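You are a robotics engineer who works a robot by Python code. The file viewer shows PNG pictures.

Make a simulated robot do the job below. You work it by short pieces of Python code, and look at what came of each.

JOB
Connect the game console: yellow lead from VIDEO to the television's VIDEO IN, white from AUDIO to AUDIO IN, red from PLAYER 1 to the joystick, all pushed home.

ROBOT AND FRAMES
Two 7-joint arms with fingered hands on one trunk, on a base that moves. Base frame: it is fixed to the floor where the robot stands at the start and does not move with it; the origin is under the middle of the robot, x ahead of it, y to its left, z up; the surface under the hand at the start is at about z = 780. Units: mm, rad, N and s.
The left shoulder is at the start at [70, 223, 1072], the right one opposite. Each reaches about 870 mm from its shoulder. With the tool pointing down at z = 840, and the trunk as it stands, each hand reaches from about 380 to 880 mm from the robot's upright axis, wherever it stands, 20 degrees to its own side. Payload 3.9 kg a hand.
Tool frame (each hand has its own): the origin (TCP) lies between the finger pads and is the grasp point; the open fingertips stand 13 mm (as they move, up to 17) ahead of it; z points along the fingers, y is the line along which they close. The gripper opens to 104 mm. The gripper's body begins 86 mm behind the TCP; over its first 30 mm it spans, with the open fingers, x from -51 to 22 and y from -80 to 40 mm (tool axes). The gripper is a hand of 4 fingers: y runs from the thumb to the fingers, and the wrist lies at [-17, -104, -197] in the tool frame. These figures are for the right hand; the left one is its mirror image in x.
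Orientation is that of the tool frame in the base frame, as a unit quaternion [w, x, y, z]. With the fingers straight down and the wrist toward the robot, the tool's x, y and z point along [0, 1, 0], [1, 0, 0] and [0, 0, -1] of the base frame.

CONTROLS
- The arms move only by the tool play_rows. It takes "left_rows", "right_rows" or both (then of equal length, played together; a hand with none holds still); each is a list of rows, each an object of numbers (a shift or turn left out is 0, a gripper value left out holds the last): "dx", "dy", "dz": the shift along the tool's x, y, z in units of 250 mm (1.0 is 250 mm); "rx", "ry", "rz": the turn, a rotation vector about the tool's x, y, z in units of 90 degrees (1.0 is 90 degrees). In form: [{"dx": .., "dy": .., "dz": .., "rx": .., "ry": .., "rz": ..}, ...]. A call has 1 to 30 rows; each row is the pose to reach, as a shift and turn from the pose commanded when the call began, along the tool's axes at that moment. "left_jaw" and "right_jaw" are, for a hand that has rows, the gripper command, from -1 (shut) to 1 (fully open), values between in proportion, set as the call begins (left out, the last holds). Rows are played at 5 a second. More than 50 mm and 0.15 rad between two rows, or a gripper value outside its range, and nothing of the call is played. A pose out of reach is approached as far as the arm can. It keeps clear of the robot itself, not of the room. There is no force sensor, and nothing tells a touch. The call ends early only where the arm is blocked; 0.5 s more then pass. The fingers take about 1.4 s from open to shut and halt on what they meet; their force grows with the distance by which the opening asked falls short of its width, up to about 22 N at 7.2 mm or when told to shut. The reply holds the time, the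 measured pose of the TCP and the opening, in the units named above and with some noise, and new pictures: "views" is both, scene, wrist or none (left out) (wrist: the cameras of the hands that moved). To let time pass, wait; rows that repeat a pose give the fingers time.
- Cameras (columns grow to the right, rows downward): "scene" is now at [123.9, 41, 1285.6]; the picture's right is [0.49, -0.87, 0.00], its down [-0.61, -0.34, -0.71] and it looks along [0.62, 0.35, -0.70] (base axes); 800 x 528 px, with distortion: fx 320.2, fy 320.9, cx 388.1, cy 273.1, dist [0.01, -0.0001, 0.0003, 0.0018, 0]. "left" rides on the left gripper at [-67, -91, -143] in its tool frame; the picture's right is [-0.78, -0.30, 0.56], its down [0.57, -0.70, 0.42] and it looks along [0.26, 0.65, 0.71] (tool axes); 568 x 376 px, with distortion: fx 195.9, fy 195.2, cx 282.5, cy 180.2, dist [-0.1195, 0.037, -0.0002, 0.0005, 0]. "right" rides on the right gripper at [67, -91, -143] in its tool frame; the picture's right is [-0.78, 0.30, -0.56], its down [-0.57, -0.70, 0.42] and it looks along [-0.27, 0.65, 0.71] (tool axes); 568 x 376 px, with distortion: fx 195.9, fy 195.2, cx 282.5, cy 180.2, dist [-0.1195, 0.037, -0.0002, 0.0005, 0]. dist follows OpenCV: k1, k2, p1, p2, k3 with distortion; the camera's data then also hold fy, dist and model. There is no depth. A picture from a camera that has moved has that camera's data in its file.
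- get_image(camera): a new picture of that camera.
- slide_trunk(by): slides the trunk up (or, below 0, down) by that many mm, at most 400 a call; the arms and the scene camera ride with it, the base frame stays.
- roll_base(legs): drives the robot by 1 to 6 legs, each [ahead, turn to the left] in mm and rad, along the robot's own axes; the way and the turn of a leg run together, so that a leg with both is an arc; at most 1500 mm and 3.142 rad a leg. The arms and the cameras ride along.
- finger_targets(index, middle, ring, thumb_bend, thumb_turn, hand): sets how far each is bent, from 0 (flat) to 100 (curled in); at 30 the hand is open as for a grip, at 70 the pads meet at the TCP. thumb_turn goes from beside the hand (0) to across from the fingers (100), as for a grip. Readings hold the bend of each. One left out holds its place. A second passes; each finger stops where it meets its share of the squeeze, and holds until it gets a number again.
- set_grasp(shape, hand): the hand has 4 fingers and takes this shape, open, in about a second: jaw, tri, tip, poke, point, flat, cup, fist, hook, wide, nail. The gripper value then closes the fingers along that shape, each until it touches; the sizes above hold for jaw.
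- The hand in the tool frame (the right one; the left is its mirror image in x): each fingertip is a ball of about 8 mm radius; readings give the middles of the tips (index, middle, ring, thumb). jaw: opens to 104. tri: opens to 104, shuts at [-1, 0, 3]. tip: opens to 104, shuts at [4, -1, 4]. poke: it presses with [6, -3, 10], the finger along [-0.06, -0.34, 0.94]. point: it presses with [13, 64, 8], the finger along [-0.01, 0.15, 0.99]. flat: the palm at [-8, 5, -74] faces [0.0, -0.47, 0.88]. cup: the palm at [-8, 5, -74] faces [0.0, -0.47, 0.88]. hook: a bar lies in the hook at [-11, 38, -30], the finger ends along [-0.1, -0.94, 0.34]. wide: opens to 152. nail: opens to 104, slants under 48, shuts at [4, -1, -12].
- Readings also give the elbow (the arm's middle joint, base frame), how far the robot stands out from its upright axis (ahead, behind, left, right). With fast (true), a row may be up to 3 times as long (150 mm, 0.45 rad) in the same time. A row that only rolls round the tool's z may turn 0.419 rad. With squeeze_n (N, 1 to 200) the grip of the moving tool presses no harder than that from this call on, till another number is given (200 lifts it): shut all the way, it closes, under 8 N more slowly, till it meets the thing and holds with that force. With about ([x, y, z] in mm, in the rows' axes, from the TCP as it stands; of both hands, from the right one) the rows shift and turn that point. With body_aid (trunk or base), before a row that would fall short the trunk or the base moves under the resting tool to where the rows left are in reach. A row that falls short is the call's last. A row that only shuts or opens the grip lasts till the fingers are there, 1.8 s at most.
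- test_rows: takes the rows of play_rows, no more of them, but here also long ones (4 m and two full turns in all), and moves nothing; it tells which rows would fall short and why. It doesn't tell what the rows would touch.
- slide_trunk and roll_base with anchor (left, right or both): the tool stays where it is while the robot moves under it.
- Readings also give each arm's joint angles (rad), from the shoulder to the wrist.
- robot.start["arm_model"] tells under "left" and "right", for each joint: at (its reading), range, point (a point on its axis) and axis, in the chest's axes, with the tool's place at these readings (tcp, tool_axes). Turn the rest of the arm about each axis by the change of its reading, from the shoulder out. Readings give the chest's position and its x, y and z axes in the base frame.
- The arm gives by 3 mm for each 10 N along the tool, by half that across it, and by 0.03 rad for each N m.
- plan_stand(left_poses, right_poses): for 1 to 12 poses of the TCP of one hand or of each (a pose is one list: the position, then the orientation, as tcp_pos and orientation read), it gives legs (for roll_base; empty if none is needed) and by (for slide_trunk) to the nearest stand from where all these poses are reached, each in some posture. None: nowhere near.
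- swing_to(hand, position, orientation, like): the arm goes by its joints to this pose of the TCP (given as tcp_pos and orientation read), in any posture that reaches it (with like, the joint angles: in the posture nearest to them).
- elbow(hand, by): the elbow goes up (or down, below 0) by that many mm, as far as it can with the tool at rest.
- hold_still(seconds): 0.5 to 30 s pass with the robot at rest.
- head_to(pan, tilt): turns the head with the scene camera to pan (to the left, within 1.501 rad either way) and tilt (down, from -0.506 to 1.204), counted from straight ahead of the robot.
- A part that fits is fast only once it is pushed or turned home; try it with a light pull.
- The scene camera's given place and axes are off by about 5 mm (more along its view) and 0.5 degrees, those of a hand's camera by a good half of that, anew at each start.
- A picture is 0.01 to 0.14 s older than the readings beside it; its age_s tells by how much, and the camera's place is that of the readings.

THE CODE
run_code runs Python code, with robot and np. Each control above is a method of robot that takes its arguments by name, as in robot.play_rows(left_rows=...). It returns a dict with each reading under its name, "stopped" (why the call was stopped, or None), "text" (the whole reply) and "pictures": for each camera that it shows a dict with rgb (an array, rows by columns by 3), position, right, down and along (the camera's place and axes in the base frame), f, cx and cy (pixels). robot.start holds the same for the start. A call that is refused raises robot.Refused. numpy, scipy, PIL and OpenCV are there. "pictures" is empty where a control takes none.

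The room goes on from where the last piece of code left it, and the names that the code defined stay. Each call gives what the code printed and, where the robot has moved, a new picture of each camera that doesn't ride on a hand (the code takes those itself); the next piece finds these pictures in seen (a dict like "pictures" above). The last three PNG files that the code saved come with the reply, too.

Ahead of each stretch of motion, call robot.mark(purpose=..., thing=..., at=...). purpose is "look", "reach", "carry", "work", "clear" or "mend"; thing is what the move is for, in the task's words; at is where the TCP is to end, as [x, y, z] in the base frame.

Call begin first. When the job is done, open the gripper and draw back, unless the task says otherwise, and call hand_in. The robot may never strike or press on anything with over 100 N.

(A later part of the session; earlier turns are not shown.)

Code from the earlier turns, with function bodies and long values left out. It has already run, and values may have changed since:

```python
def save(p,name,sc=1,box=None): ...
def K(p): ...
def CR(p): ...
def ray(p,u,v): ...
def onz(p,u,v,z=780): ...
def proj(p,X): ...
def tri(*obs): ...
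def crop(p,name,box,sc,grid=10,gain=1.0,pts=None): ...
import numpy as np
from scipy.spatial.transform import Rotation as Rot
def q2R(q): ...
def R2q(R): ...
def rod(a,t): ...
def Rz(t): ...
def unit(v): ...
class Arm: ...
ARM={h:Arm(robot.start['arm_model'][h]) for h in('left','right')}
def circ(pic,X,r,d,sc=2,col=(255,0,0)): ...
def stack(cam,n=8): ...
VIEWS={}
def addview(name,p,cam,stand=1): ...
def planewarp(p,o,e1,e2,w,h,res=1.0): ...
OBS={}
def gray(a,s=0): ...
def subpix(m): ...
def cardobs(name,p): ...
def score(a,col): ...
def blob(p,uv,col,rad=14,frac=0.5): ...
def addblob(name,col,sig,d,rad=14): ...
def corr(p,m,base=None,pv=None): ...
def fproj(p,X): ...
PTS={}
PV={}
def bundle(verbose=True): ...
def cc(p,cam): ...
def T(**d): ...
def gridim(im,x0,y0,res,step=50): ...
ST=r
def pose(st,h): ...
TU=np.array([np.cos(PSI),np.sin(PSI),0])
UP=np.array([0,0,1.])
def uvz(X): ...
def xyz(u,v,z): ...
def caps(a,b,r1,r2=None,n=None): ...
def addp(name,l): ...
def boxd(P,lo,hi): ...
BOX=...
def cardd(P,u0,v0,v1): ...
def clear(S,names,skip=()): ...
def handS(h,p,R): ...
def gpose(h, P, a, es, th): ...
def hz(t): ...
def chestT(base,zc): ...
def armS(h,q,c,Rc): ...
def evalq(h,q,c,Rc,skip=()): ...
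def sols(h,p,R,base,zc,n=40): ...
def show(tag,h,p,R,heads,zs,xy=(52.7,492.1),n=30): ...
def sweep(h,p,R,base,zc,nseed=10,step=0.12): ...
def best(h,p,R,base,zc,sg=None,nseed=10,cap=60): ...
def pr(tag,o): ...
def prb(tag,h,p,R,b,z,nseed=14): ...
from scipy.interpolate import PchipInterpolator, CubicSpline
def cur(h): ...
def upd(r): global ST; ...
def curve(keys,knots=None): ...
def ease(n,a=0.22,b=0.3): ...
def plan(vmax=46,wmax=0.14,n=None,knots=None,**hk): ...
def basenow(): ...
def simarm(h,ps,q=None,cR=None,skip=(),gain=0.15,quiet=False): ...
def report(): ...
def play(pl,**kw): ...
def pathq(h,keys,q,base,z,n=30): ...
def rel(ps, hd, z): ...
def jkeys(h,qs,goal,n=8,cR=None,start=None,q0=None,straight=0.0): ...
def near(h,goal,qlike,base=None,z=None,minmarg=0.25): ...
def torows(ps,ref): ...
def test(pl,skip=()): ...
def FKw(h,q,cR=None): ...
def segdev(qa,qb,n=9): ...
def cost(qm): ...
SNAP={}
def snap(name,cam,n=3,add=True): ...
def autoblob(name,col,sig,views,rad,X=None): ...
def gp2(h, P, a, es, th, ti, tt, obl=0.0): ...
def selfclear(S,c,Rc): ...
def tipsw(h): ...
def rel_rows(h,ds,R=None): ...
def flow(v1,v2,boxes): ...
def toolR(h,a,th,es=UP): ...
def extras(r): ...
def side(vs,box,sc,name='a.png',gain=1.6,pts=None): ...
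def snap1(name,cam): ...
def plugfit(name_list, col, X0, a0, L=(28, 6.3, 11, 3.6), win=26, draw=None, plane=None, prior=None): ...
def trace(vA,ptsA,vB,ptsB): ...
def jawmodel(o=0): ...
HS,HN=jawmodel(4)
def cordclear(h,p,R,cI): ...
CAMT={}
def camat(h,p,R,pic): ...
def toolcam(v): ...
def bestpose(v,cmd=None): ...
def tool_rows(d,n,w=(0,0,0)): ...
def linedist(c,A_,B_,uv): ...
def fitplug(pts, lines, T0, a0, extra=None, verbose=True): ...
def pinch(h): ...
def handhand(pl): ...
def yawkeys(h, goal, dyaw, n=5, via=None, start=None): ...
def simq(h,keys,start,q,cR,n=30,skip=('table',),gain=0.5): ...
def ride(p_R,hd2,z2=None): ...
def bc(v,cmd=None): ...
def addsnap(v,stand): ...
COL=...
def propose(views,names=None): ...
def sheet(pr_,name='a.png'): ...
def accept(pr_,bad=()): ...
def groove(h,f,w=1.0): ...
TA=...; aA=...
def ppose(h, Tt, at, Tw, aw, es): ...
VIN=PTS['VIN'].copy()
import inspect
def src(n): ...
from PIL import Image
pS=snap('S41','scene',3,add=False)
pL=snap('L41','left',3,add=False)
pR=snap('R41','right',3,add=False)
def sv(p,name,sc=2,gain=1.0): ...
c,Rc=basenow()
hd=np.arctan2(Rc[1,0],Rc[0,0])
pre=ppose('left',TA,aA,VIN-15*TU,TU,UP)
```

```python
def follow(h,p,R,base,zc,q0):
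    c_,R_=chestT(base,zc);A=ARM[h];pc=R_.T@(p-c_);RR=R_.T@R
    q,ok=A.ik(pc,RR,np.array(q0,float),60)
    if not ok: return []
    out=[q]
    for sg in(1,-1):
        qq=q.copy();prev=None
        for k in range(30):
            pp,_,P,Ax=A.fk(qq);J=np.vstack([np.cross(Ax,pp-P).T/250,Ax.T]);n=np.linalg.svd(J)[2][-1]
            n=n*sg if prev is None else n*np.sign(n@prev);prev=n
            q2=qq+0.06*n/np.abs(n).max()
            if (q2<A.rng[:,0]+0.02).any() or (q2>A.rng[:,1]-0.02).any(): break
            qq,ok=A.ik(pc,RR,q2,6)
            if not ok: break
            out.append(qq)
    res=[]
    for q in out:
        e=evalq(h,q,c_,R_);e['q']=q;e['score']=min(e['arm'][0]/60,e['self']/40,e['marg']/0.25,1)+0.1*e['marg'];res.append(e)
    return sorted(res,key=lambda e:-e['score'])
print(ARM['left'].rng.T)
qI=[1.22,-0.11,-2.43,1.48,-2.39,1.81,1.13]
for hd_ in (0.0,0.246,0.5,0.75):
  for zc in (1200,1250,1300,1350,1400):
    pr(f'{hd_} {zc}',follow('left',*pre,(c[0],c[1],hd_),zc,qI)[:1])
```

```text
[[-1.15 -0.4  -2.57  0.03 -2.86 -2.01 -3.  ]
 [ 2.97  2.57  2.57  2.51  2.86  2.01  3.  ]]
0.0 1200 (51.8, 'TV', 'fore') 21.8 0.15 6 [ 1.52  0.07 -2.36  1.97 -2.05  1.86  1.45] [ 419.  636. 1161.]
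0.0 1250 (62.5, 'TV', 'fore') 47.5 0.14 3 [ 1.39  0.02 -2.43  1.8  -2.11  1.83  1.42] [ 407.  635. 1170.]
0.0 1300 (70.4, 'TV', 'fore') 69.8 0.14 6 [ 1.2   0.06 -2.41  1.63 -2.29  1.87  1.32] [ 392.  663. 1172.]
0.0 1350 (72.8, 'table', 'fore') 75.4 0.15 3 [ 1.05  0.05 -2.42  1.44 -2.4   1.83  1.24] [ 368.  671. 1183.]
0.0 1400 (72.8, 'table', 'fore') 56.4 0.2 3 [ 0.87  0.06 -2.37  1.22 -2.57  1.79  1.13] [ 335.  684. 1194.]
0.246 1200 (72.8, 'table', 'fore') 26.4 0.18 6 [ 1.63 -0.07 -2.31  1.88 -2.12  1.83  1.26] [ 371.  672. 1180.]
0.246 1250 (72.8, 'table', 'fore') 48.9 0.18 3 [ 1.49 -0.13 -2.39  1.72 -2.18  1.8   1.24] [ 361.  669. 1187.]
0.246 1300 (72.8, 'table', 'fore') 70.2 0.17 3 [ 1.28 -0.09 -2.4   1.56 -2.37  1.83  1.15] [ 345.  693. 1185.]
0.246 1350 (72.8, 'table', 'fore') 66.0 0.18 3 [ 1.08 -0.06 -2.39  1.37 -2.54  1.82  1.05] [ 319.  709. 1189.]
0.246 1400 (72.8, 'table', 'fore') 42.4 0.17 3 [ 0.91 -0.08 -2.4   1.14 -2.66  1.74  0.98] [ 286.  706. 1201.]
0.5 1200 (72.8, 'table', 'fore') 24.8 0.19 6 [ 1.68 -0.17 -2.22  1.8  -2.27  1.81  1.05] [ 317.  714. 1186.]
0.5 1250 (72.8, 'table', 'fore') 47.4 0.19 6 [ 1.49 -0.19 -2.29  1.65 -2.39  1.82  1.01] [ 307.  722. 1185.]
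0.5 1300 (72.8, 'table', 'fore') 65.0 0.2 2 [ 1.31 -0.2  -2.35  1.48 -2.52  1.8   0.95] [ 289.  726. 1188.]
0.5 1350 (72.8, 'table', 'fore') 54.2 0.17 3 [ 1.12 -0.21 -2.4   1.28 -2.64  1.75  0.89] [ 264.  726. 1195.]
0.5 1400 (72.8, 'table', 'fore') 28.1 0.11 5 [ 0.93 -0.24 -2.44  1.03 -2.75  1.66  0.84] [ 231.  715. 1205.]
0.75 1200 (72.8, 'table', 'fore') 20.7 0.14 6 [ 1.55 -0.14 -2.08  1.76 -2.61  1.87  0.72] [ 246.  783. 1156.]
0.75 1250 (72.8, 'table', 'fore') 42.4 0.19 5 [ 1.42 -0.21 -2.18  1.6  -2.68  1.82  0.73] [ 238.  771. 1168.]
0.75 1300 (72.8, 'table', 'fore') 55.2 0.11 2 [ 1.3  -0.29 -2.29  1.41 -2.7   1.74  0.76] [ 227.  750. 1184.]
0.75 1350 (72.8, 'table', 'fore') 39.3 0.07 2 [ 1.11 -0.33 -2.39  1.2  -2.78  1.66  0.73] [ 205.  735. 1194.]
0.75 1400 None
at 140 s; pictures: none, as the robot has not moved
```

```python
def los(h,T): return unit(T-CAMT[h][0])
def rollpose(h,Tt,at,Tw,aw,roll):
    es=Rot.from_rotvec(unit(aw)*roll).apply(UP);return ppose(h,Tt,at,Tw,aw,es)
for rl in (-5,0,5,10):
    p_,R_=rollpose('left',TA,aA,VIN,TU,np.radians(rl))
    print(rl,p_,R_[:,1],clear(handS('left',p_,R_),HN),clear(handS('left',p_,R_),HN,('plate','TV')));pr('',follow('left',p_,R_,(c[0],c[1],hd),1300,qI)[:1])
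def armarm(pl,qs=None):
    c,Rc=basenow();q={h:np.array(ST[h+'_joint angles']) for h in('left','right')};w=(1e9,)
    n=len(next(iter(pl.values())))
    for i in range(n):
        S={}
        for h in q:
            if h in pl: q[h]=simarm(h,[pl[h][i]],q[h],quiet=True)
            s,N,P=armS(h,q[h],c,Rc);S[h]=np.vstack([s[3:],handS(h,*(pl[h][i] if h in pl else cur(h)))])
        D=np.linalg.norm(S['left'][:,None,:3]-S['right'][None,:,:3],axis=2)-S['left'][:,3:4]-S['right'][None,:,3];w=min(w,(round(D.min()),i))
    print('arm-arm',w)
```

```text
-5 [397.23 682.8  820.14] [-0.11  0.99 -0.09] (-1.6, 'plate', 'ring') (5.7, 'table', 'ring')
 (79.6, 'table', 'fore') 78.8 0.22 6 [ 1.29  0.   -2.34  1.6  -2.45  1.79  1.15] [ 350.  716. 1192.]
0 [397.26 682.48 820.15] [-0.11  0.99  0.  ] (-0.3, 'plate', 'ring') (6.7, 'table', 'ring')
 (70.3, 'table', 'fore') 77.7 0.17 3 [ 1.3  -0.08 -2.39  1.54 -2.37  1.8   1.12] [ 348.  695. 1190.]
5 [397.28 682.16 820.13] [-0.11  0.99  0.09] (0.9, 'plate', 'ring') (7.8, 'table', 'ring')
 (60.4, 'table', 'fore') 78.4 0.16 3 [ 1.27 -0.11 -2.41  1.48 -2.34  1.85  1.06] [ 343.  687. 1183.]
10 [397.31 681.85 820.08] [-0.11  0.98  0.17] (2.3, 'plate', 'ring') (9.2, 'table', 'ring')
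 (50.0, 'table', 'fore') 73.1 0.12 6 [ 1.25 -0.14 -2.43  1.42 -2.32  1.89  0.99] [ 338.  679. 1175.]
at 140 s; pictures: none, as the robot has not moved
```

```python
pI,RI=ppose('left',TA,aA,VIN,TU,UP);LOS=RI@los('left',TA);print(LOS)
DZ=137.
g1=(pI-45*LOS+[0,0,DZ],RI);print(g1[0])
o=follow('left',*g1,(c[0],c[1],hd),c[2],qI);pr('',o[:1]);q1=o[0]['q']
p0,R0=cur('left')
ks=jkeys('left',[q1],g1,n=10)
P=[p0,p0+[-8,2,12],np.array([415,606,1060.]),np.array([383,630,1045.]),g1[0]]
sk=np.array([0,0.08,0.3,0.6,1.0]);fP=PchipInterpolator(sk,np.array(P),axis=0)
ksL=[(fP(s),k[1]) for s,k in zip(np.linspace(0,1,11)[1:],ks)]
kn=np.linspace(0,1,11)
pR,RR=cur('right');print(RR.round(2))
gR=(xyz(535,735,1270),Rz(0.35)@RR)
ksR=[(np.array([522,620,1470.]),Rz(0.1)@RR),gR]
pl=plan(left=ksL,right=ksR,knots={'left':kn,'right':np.array([0,0.45,1])})
test(pl);handhand(pl);armarm(pl)
for i in range(0,len(pl['left']),3): print(i,pl['left'][i][0].round(),pl['right'][i][0].round(),clear(handS('left',*pl['left'][i]),HN),clear(np.r_[pl['left'][i][0]+pl['left'][i][1]@TA,2][None],['pin']))
```

```text
[ 0.58  0.51 -0.64]
[371.34 659.71 986.04]
 (185.1, 'TV', 'fore') 49.2 0.17 3 [ 1.4  -0.19 -2.39  1.62 -2.2   1.82  1.22] [ 350.  658. 1349.]
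[[-0.05 -0.92  0.38]
 [-0.96  0.16  0.25]
 [-0.29 -0.35 -0.89]]
left 35 rows hand (7.4, 'TV', 'index', 0) arm (184.4, 'TV', 'fore', 34) marg (0.12, 6, 25) self 21.4 q [ 1.38 -0.17 -2.38  1.62 -2.23  1.85  1.2 ] elbow [ 350.  665. 1345.]
right 35 rows hand (217.7, 'handle', 'index', 34) arm (231.1, 'wall', 'fore', 15) marg (0.19, 6, 0) self 122.6 q [ 1.73  0.37 -1.51  1.15 -0.92  1.34  0.93] elbow [ 466.  396. 1503.]
['every row is in reach']
hand-hand (246, 10) tcp dist 324 476
arm-arm (5, 27)
0 [ 450.  594. 1046.] [ 527.  575. 1516.] (7.4, 'TV', 'index') (5.0, 'TV', 'pin')
3 [ 445.  595. 1054.] [ 527.  577. 1515.] (16.0, 'TV', 'index') (11.4, 'TV', 'pin')
6 [ 434.  599. 1059.] [ 526.  583. 1509.] (22.6, 'TV', 'index') (14.9, 'TV', 'pin')
9 [ 420.  604. 1060.] [ 525.  594. 1498.] (27.2, 'TV', 'index') (24.4, 'TV', 'pin')
12 [ 407.  610. 1059.] [ 523.  608. 1483.] (32.0, 'TV', 'index') (33.6, 'TV', 'pin')
15 [ 394.  619. 1054.] [ 522.  623. 1466.] (35.9, 'TV', 'index') (39.9, 'TV', 'pin')
18 [ 384.  628. 1047.] [ 517.  644. 1442.] (38.7, 'TV', 'index') (41.1, 'TV', 'pin')
21 [ 379.  637. 1037.] [ 510.  670. 1408.] (39.6, 'TV', 'index') (37.7, 'TV', 'pin')
24 [ 375.  645. 1023.] [ 500.  702. 1366.] (40.9, 'TV', 'index') (33.8, 'TV', 'pin')
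27 [ 372.  652. 1007.] [ 490.  734. 1323.] (44.9, 'TV', 'index') (30.9, 'TV', 'pin')
30 [372. 657. 994.] [ 482.  758. 1291.] (48.0, 'TV', 'index') (29.3, 'TV', 'pin')
33 [371. 659. 987.] [ 478.  772. 1273.] (49.4, 'TV', 'index') (28.7, 'TV', 'pin')
at 140 s; pictures: scene
```

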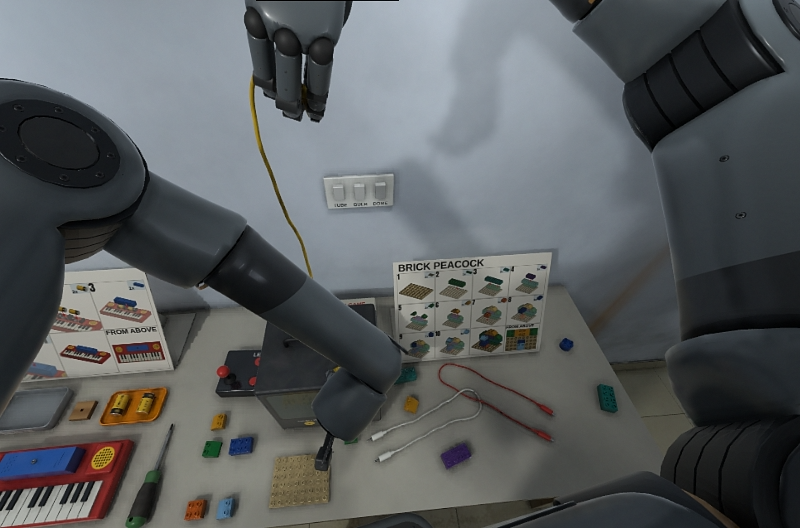

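```python
for (u_,v_,z_,yw) in [(590,760,1280,0.35),(600,790,1280,0.35),(610,770,1290,0.2)]:
    gR=(xyz(u_,v_,z_),Rz(yw)@RR)
    ksR=[(np.array([545,630,1470.]),Rz(0.3*yw)@RR),gR]
    pl=plan(left=ksL,right=ksR,knots={'left':kn,'right':np.array([0,0.45,1])})
    simarm('right',pl['right']);handhand(pl);armarm(pl)
```

```text
right 35 rows hand (196.3, 'wall', 'wrist', 28) arm (197.6, 'wall', 'fore', 28) marg (0.19, 6, 0) self 109.1 q [ 1.76  0.19 -1.56  0.75 -0.84  1.46  0.74] elbow [ 445.  444. 1495.]
hand-hand (256, 8) tcp dist 363 477
arm-arm (51, 25)
right 35 rows hand (186.6, 'wall', 'wrist', 34) arm (187.9, 'wall', 'fore', 34) marg (0.19, 6, 0) self 93.5 q [ 1.78 -0.02 -1.6   0.4  -0.78  1.55  0.64] elbow [ 412.  494. 1479.]
hand-hand (256, 7) tcp dist 380 477
arm-arm (55, 24)
right 35 rows hand (183.2, 'wall', 'wrist', 34) arm (184.6, 'wall', 'fore', 34) marg (0.19, 6, 0) self 104.7 q [ 1.78  0.13 -1.56  0.61 -0.83  1.46  0.83] elbow [ 436.  460. 1493.]
hand-hand (255, 8) tcp dist 385 477
arm-arm (60, 24)
at 140 s; pictures: none, as the robot has not moved
```

```python
gR=(xyz(590,760,1280),Rz(0.35)@RR)
ksR=[(np.array([545,630,1470.]),Rz(0.1)@RR),gR]
pl=plan(left=ksL,right=ksR,knots={'left':kn,'right':np.array([0,0.45,1])})
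if test(pl):
    robot.mark(purpose='carry',thing="yellow lead to the television's VIDEO IN",at=[float(x) for x in g1[0].round()])
    r=play(pl,left_jaw=-1,squeeze_n=15);report()
    pS=snap('S42','scene',4,add=False);pL=snap('L42','left',4,add=False);pR=snap('R42','right',4,add=False)
    sv(pS,'s.png',2);sv(pL,'l.png',2,1.2);sv(pR,'r.png',2,1.2)
```

```text
left 35 rows hand (7.4, 'TV', 'index', 0) arm (184.4, 'TV', 'fore', 34) marg (0.12, 6, 25) self 21.4 q [ 1.38 -0.17 -2.38  1.62 -2.23  1.85  1.2 ] elbow [ 350.  665. 1345.]
right 35 rows hand (196.3, 'wall', 'wrist', 28) arm (197.6, 'wall', 'fore', 28) marg (0.19, 6, 0) self 109.1 q [ 1.76  0.19 -1.56  0.75 -0.84  1.46  0.74] elbow [ 445.  444. 1495.]
['every row is in reach']
left err [0.76 0.39 1.46] mrad [ -1.34  11.22 -10.45]
right err [-2.99 -0.03 -3.6 ] mrad [-6.47 -1.17  7.27]
["left joints allow a turn about the tool's z of: [0.349, -1.92]", "right joints allow a turn about the tool's z of: [1.745, -2.793]"]
left [372.1 660.1 987.5] w 1.5 q [ 1.23  0.04 -2.22  1.7  -2.52  2.    1.02] elbow [342.3, 728.7, 1315.8] arm (180.7, 'TV', 'fore') hand (48.5, 'TV', 'index')
right [ 526.8  803.1 1276.4] w 0.3 q [ 1.63  0.14 -1.23  0.72 -1.2   1.58  0.8 ] elbow [449.0, 447.3, 1460.2] arm (200.5, 'wall', 'fore') hand (199.4, 'wall', 'wrist')
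t 148.0 chest [53.1, 492.5, 1436.0] [55.6, 494.1, 0.25]
at 152 s; pictures: scene, s.png, l.png, r.png
```

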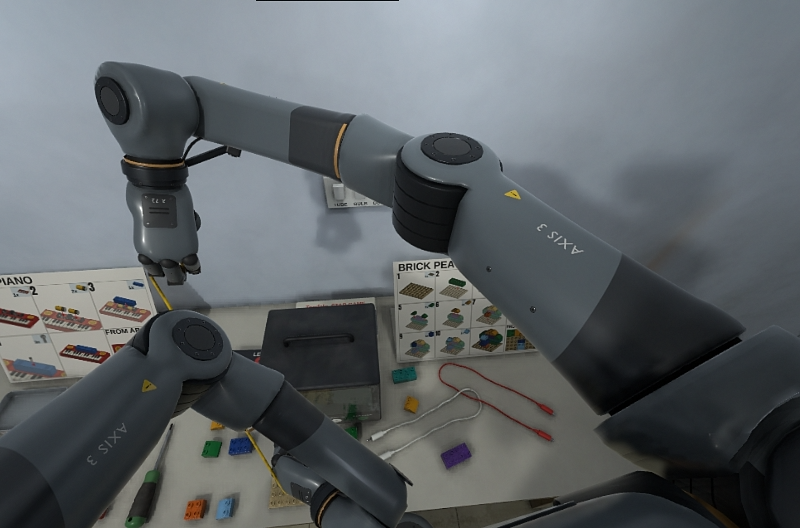

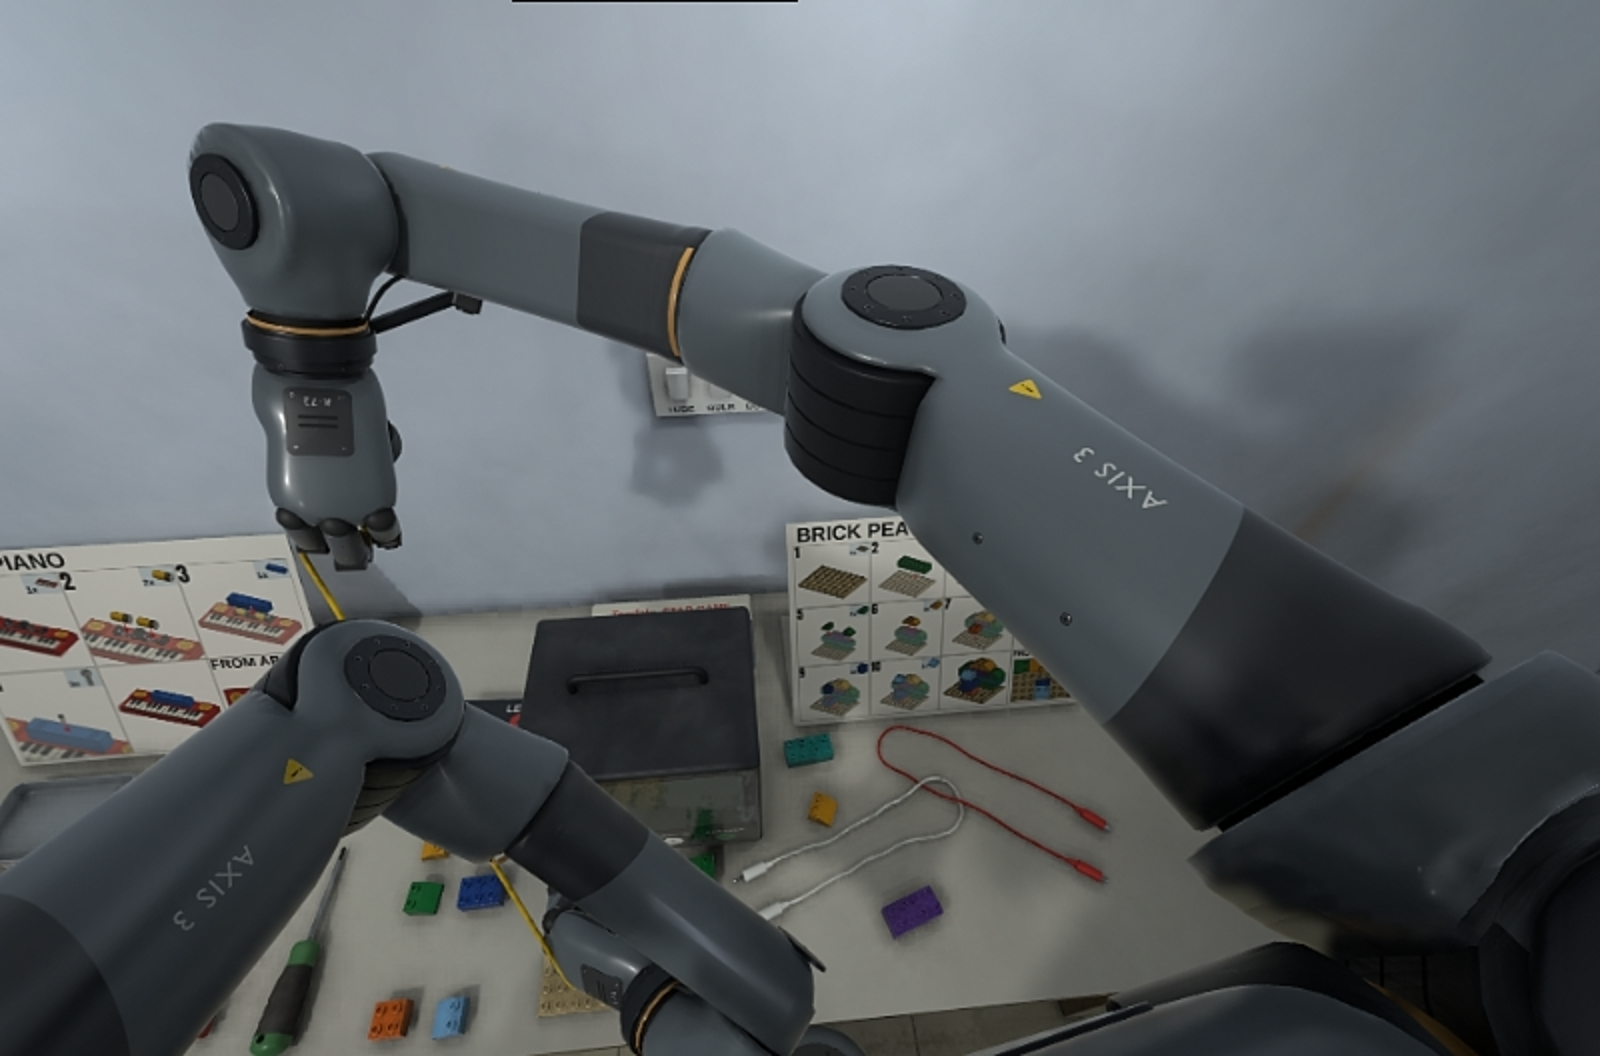

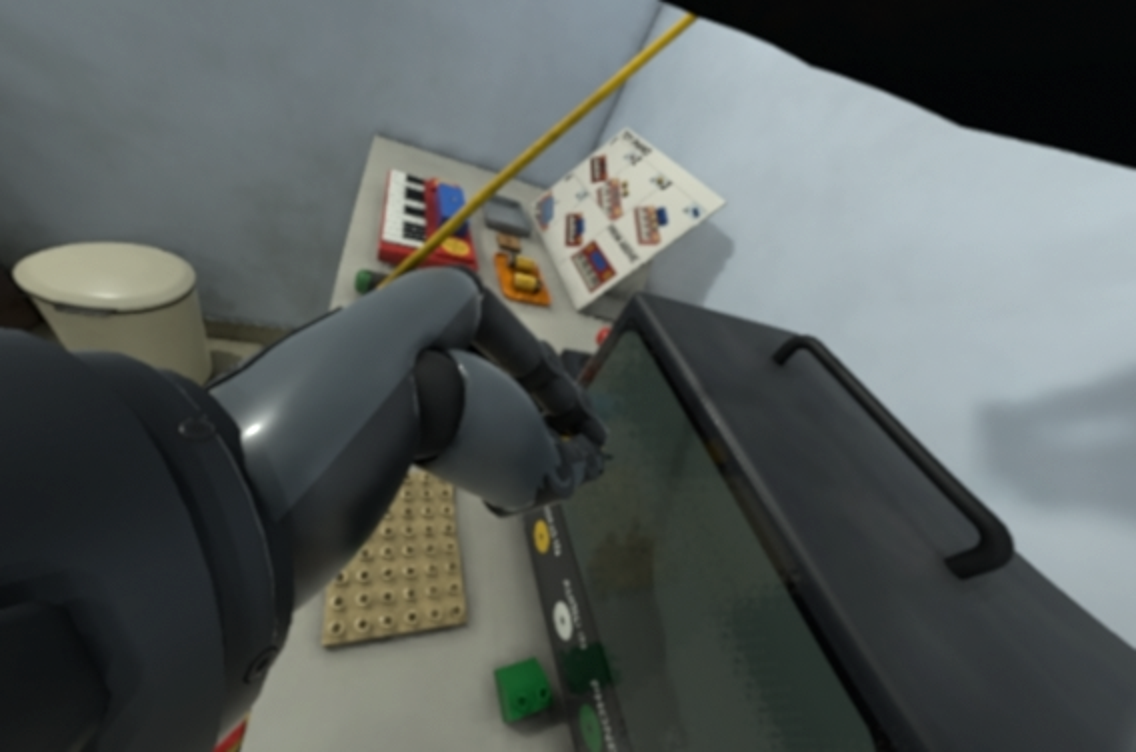

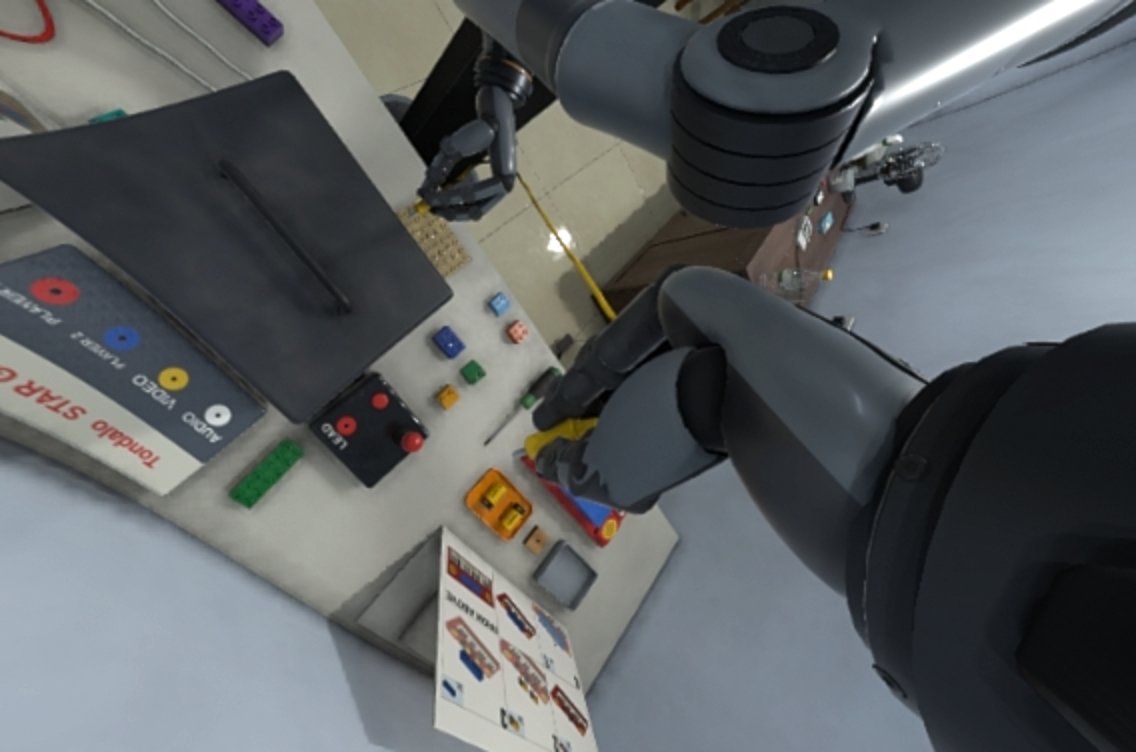

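```python
print(ST['left_fingertips'],ST['left_bend'],ST['right_fingertips'])
side(['L41','L42'],(255,185,335,265),9,'a.png',1.8)
crop(SNAP['R42']['p'],'b.png',(190,20,320,150),8,10,1.6)
side(['R41','R42'],(240,180,320,260),9,'c.png',1.6)
```

```text
[[-7.5, -2.2, 1.4], [11.8, 10.2, 4.1], [28.2, 0.4, -0.3], [0.2, -10.0, 1.5]] [72.0, 68.0, 72.0, 68.0, 100.0] [[7.1, 7.1, 5.0], [-11.1, 8.1, 3.8], [-29.8, -1.0, -1.1], [-3.8, -12.3, 3.6]]
at 152 s; pictures: a.png, b.png, c.png
```

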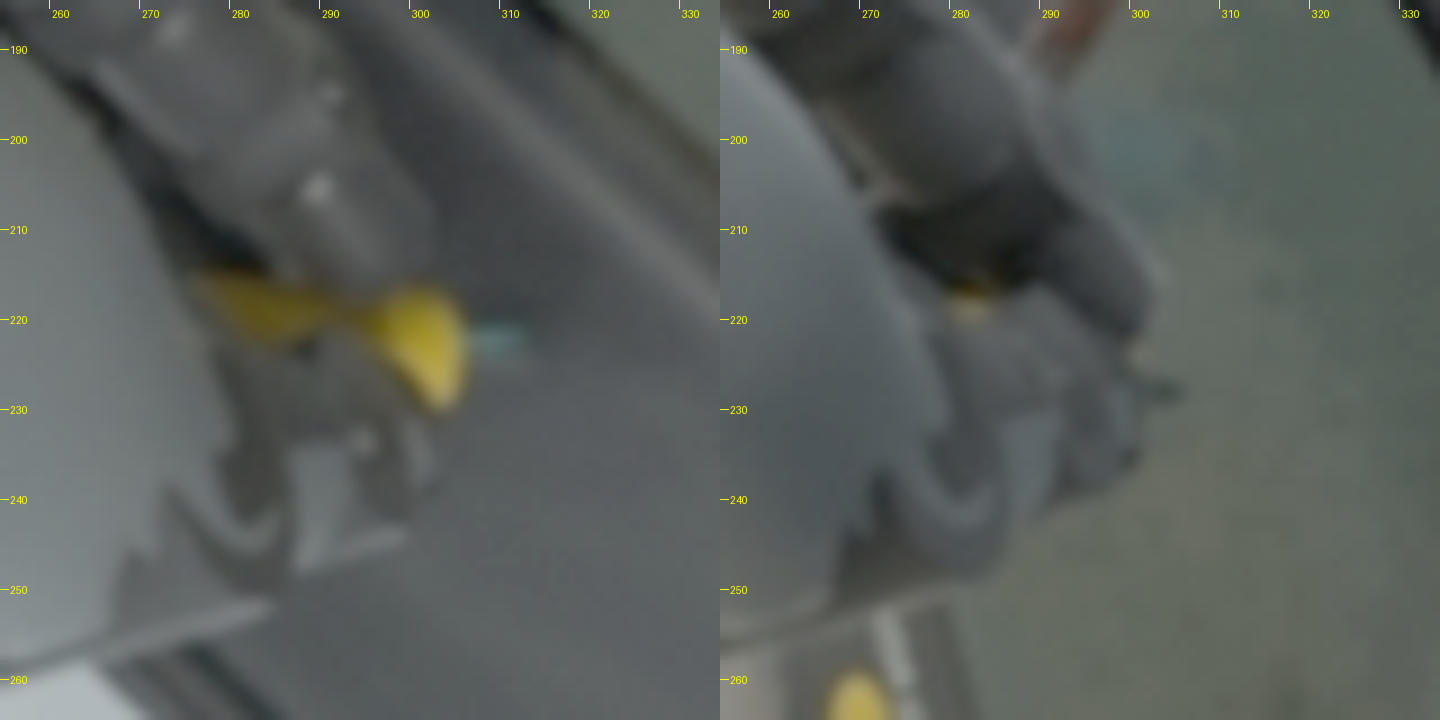

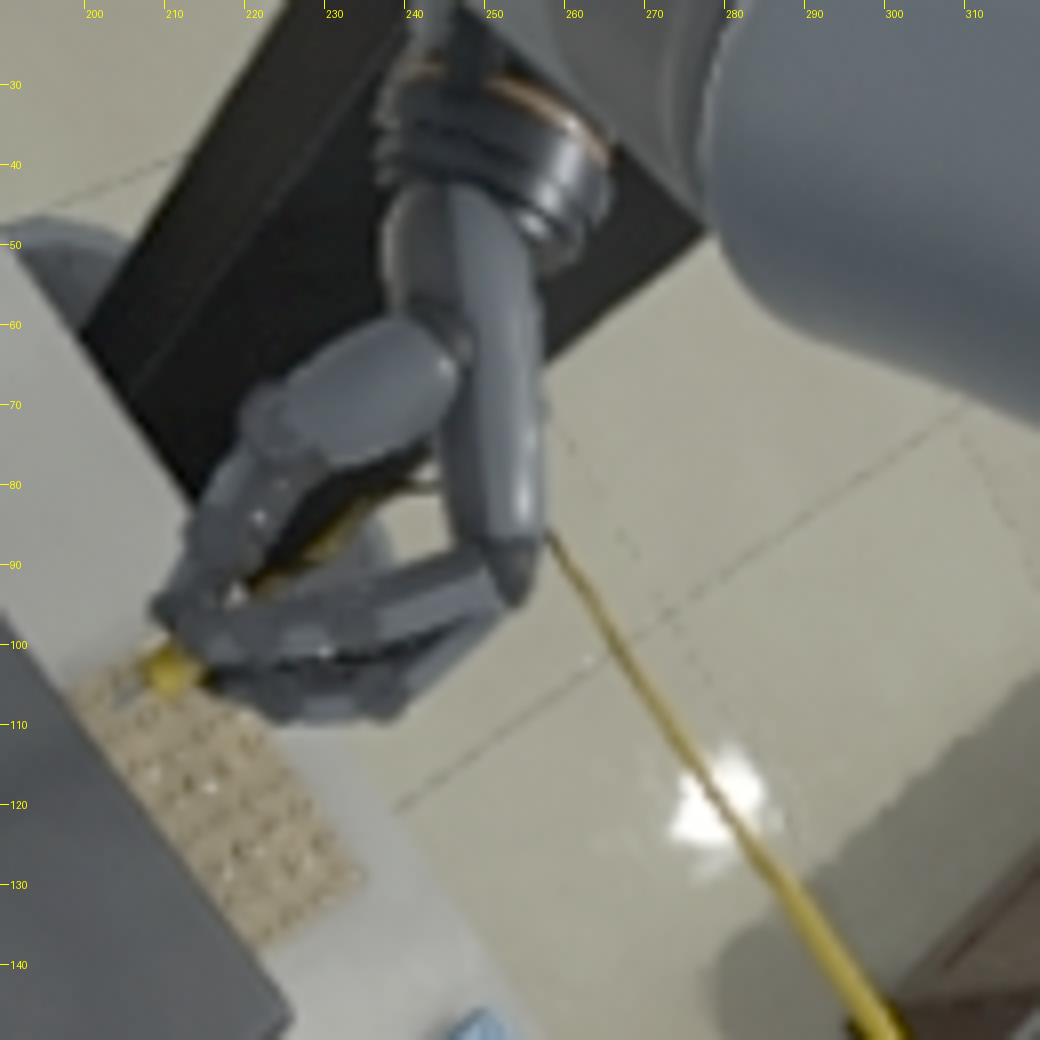

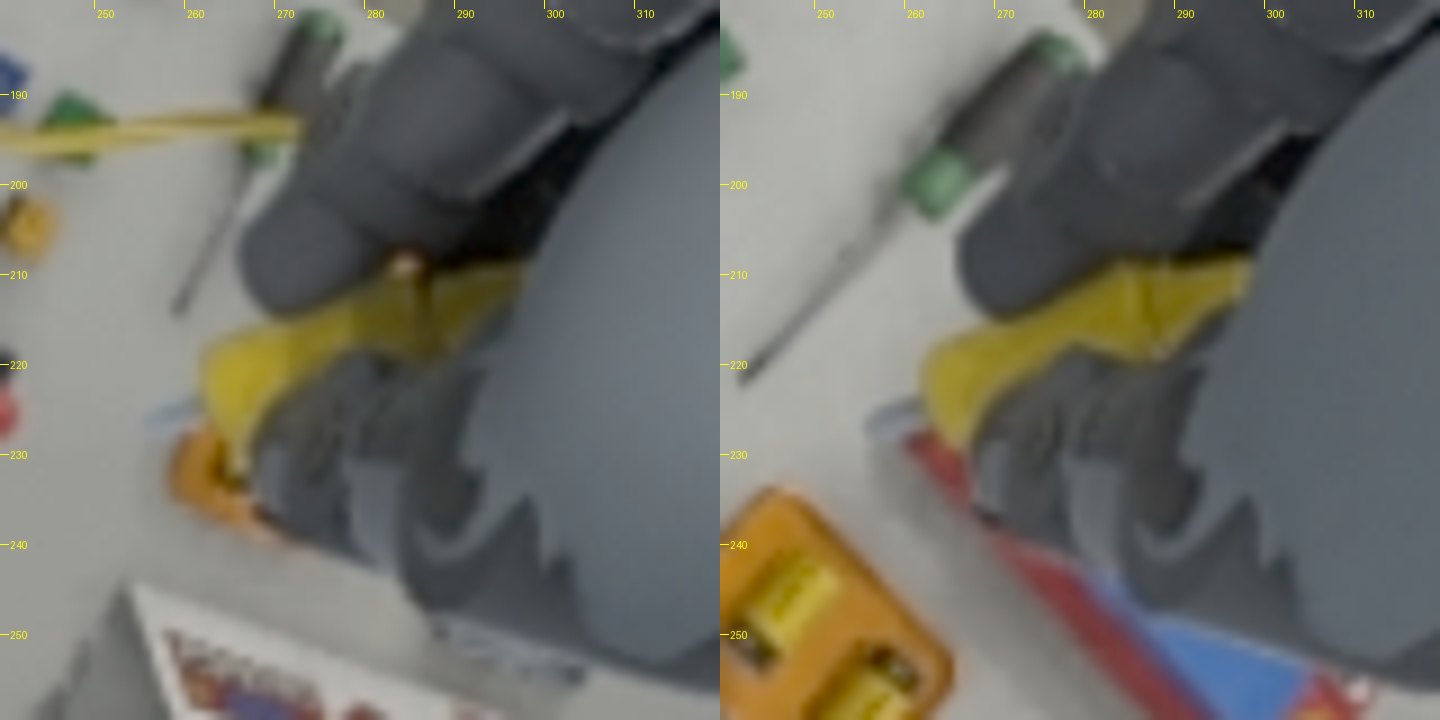

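```python
print({v:VIEWS[v]['stand'] for v in VIEWS});print(COL);print({n:list(OBS[n]) for n in ['V','A','J','VIN','AIN','P1'] if n in OBS})
SD=max(v['stand'] for v in VIEWS.values())
for v in ['S41','L41','R41','S42','L42','R42']: print(v,addsnap(v,SD))
pp_=propose(['S41','L41','R41','S42','L42','R42']);sheet(pp_,'a.png')
```

```text
{'S0': 0, 'S1': 0, 'S2': 0, 'L0': 0, 'L1': 0, 'R0': 0, 'R1': 0, 'S3': 1, 'L3': 1, 'R3': 1, 'S4': 1, 'L5': 2, 'S5': 2, 'R5': 2, 'L6': 2, 'L7': 2, 'S7': 2, 'R35': 3, 'S34': 3, 'S37': 3, 'R37': 3, 'L35': 3, 'L37': 3, 'S24': 4, 'R24': 4, 'R33': 4, 'L33': 4, 'S33': 4}
{'P1': ('red', 15, 0.25), 'P2': ('blue', 15, 0.3), 'V': ('yellow', 15, 0.25), 'A': ('white', 15, 0.25), 'J': ('red', 15, 0.25), 'VIN': ('yellow', 15, 0.25), 'AIN': ('white', 15, 0.25), 'knob': ('red', 15, 0.35), 'ybr': ('yellow', 22, 0.8), 'bbr': ('blue', 30, 0.8), 'gbr': ('green', 24, 0.8), 'obr': ('red', 22, 0.8), 'orange': ('yellow', 24, 0.7), 'teal1': ('teal', 36, 0.7), 'purple': ('purple', 38, 0.7)}
{'V': ['L3', 'R35', 'R37'], 'A': ['L3', 'R35', 'R37'], 'J': ['L3'], 'VIN': ['S0', 'S1', 'S2', 'L0', 'S3', 'S4', 'R5', 'S34', 'S37', 'L35', 'L37', 'S24', 'S33'], 'AIN': ['S0', 'S1', 'S2', 'S3', 'S4', 'R5', 'S34', 'S37', 'L37', 'S24', 'S33'], 'P1': ['S0', 'S1', 'S2', 'L1', 'R1', 'L3', 'R3', 'R35', 'R37']}
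S41 14
L41 7
R41 6
S42 8
L42 0
R42 0
at 152 s; pictures: a.png
```

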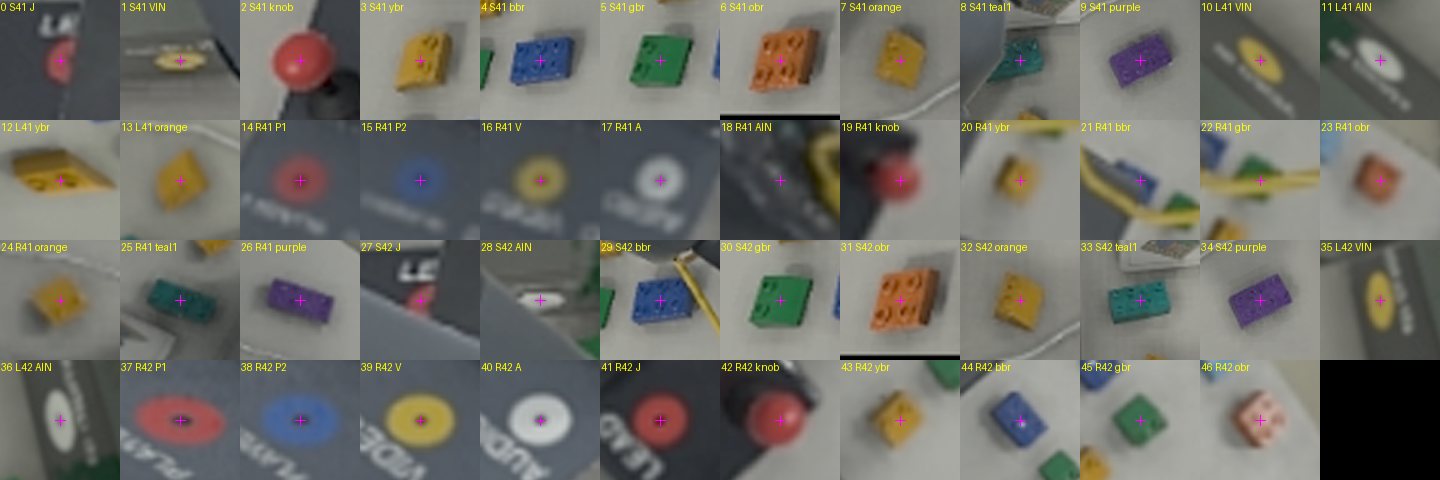

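```python
print(SNAP['S37']['st']['robot x, y, heading'],ST['robot x, y, heading'])
for v in ['S41','L41','R41','S42','L42','R42']: VIEWS[v]['stand']=3
accept(pp_,bad=(0,8,12,18,21,22,27,28))
import time;t=time.time();bundle();print(time.time()-t)
```

```text
[55.6, 494.1, 0.25] [55.6, 494.1, 0.25]
rms 0.5090943703563601
scene [-3.86  7.29 -1.    2.84 -2.58  6.29] [0.88 0.87 0.88 0.73 0.76 0.77]
left [-3.59 -3.31 -0.57 -2.38 -0.04  1.29] [1.07 0.8  0.81 0.45 0.46 0.61]
right [-3.14  4.08 -3.75  1.13  1.55 -0.66] [1.01 0.82 0.93 0.65 0.68 0.6 ]
base {0: array([0.25, 0.3 , 0.4 ]), 2: array([-0.02, -1.28, -0.19]), 3: array([-1.21,  1.59, -2.22]), 4: array([-2.21,  1.71, -3.  ])}
P1 [704.89 558.79 821.45] [0.62 0.57 0.8 ] res 1.33
P2 [700.45 618.88 820.67] [0.69 0.64 1.24] res 0.1
knob [538.92 911.29 869.39] [0.85 0.95 1.33] res 0.34
VIN [429.48 685.74 816.87] [0.64 0.65 0.79] res 0.23
bluer [651.49 -34.76 793.08] [1.1  0.97 1.39] res 0.51
teal1 [559.18 447.71 793.84] [0.89 0.7  1.55] res 1.79
purple [361.96 335.54 792.92] [0.68 0.72 1.31] res 0.84
teal2 [493.68 -82.8  793.8 ] [1.35 1.16 2.2 ] res 0.59
orange [479.83 433.63 790.32] [0.7  0.66 1.2 ] res 0.77
AIN [434.47 620.74 817.12] [0.63 0.61 0.8 ] res 0.25
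ybr [442.87 921.45 788.7 ] [1.01 1.51 1.7 ] res 0.97
bbr [386.37 847.76 792.52] [0.87 1.27 1.53] res 0.7
gbr [381.61 914.64 790.37] [0.96 1.5  1.69] res 0.45
obr [265.71 909.59 792.96] [0.99 1.68 2.47] res 0.84
V [695.97 678.67 819.68] [0.82 0.66 2.38] res 0.09
A [691.38 738.8  821.84] [0.89 0.79 2.69] res 0.65
J [589.51 847.84 810.61] [0.94 1.56 6.84] res 0.02
18.507148027420044
at 152 s; pictures: none, as the robot has not moved
```

```python
VIN=PTS['VIN'].copy();AIN=PTS['AIN'].copy()
print('PV',PV['L42'],PV['R42'],PV['L41'])
def handpose(v):
    # hand pose implied by the bundle-adjusted camera of view v
    cB=VIEWS[v]['c'];t=toolcam(v);R=CR(cB)@CR(t).T;return cB['position']-R@t['position'],R
def intool(cw,p,R):
    q=dict(cw);q['position']=R.T@(cw['position']-p)
    for k in('right','down','along'): q[k]=R.T@cw[k]
    return q
hp=handpose('L42');print(hp[0],bestpose('L42')[0],Rot.from_matrix(hp[1]@bestpose('L42')[1].T).as_rotvec()*1000)
cR_=intool(VIEWS['R42']['c'],*hp);cL_=toolcam('L42')
ft=np.array(SNAP['L42']['st']['left_fingertips'])
T_,a_=fitplug([(cR_,0,(203.7,107.3),0.6),(cL_,0,(306,228.3),0.5),(cR_,12,(209.3,103.7),0.8)],[(cR_,(222,92.5),1.0),(cR_,(230,87.5),1.5)],TA,aA,groove('left',ft))
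crop(SNAP['R42']['p'],'b.png',(195,75,255,120),20,5,1.6,pts=np.vstack([fproj(cR_,ft),fproj(cR_,T_-np.outer([0,12,40,51],a_))]))
crop(SNAP['L42']['p'],'a.png',(265,200,325,250),18,5,2.0,pts=np.vstack([fproj(cL_,ft),fproj(cL_,T_-np.outer([0,12,40,51],a_))]))
```

```text
PV [-0.71  0.99 -0.05 -0.61 -0.45 -0.48] [ 0.34  0.03 -0.42  0.02  0.1   0.11] [ 0.14 -0.42 -0.12  0.45 -0.    0.03]
[372.58 659.44 986.94] [373.06 659.22 987.57] [-0.71  0.99 -2.28]
tip [-1.06 -0.61 33.54] a [-0.2   0.01  0.98] res [ 0.7 -0.3 -0.2 -0.3 -1.   0.5 -1.7 -0.8  1.   0.3 -2.   0.9] sd [0.64 0.61 0.96 2.44 1.8 ]
at 152 s; pictures: b.png, a.png
```

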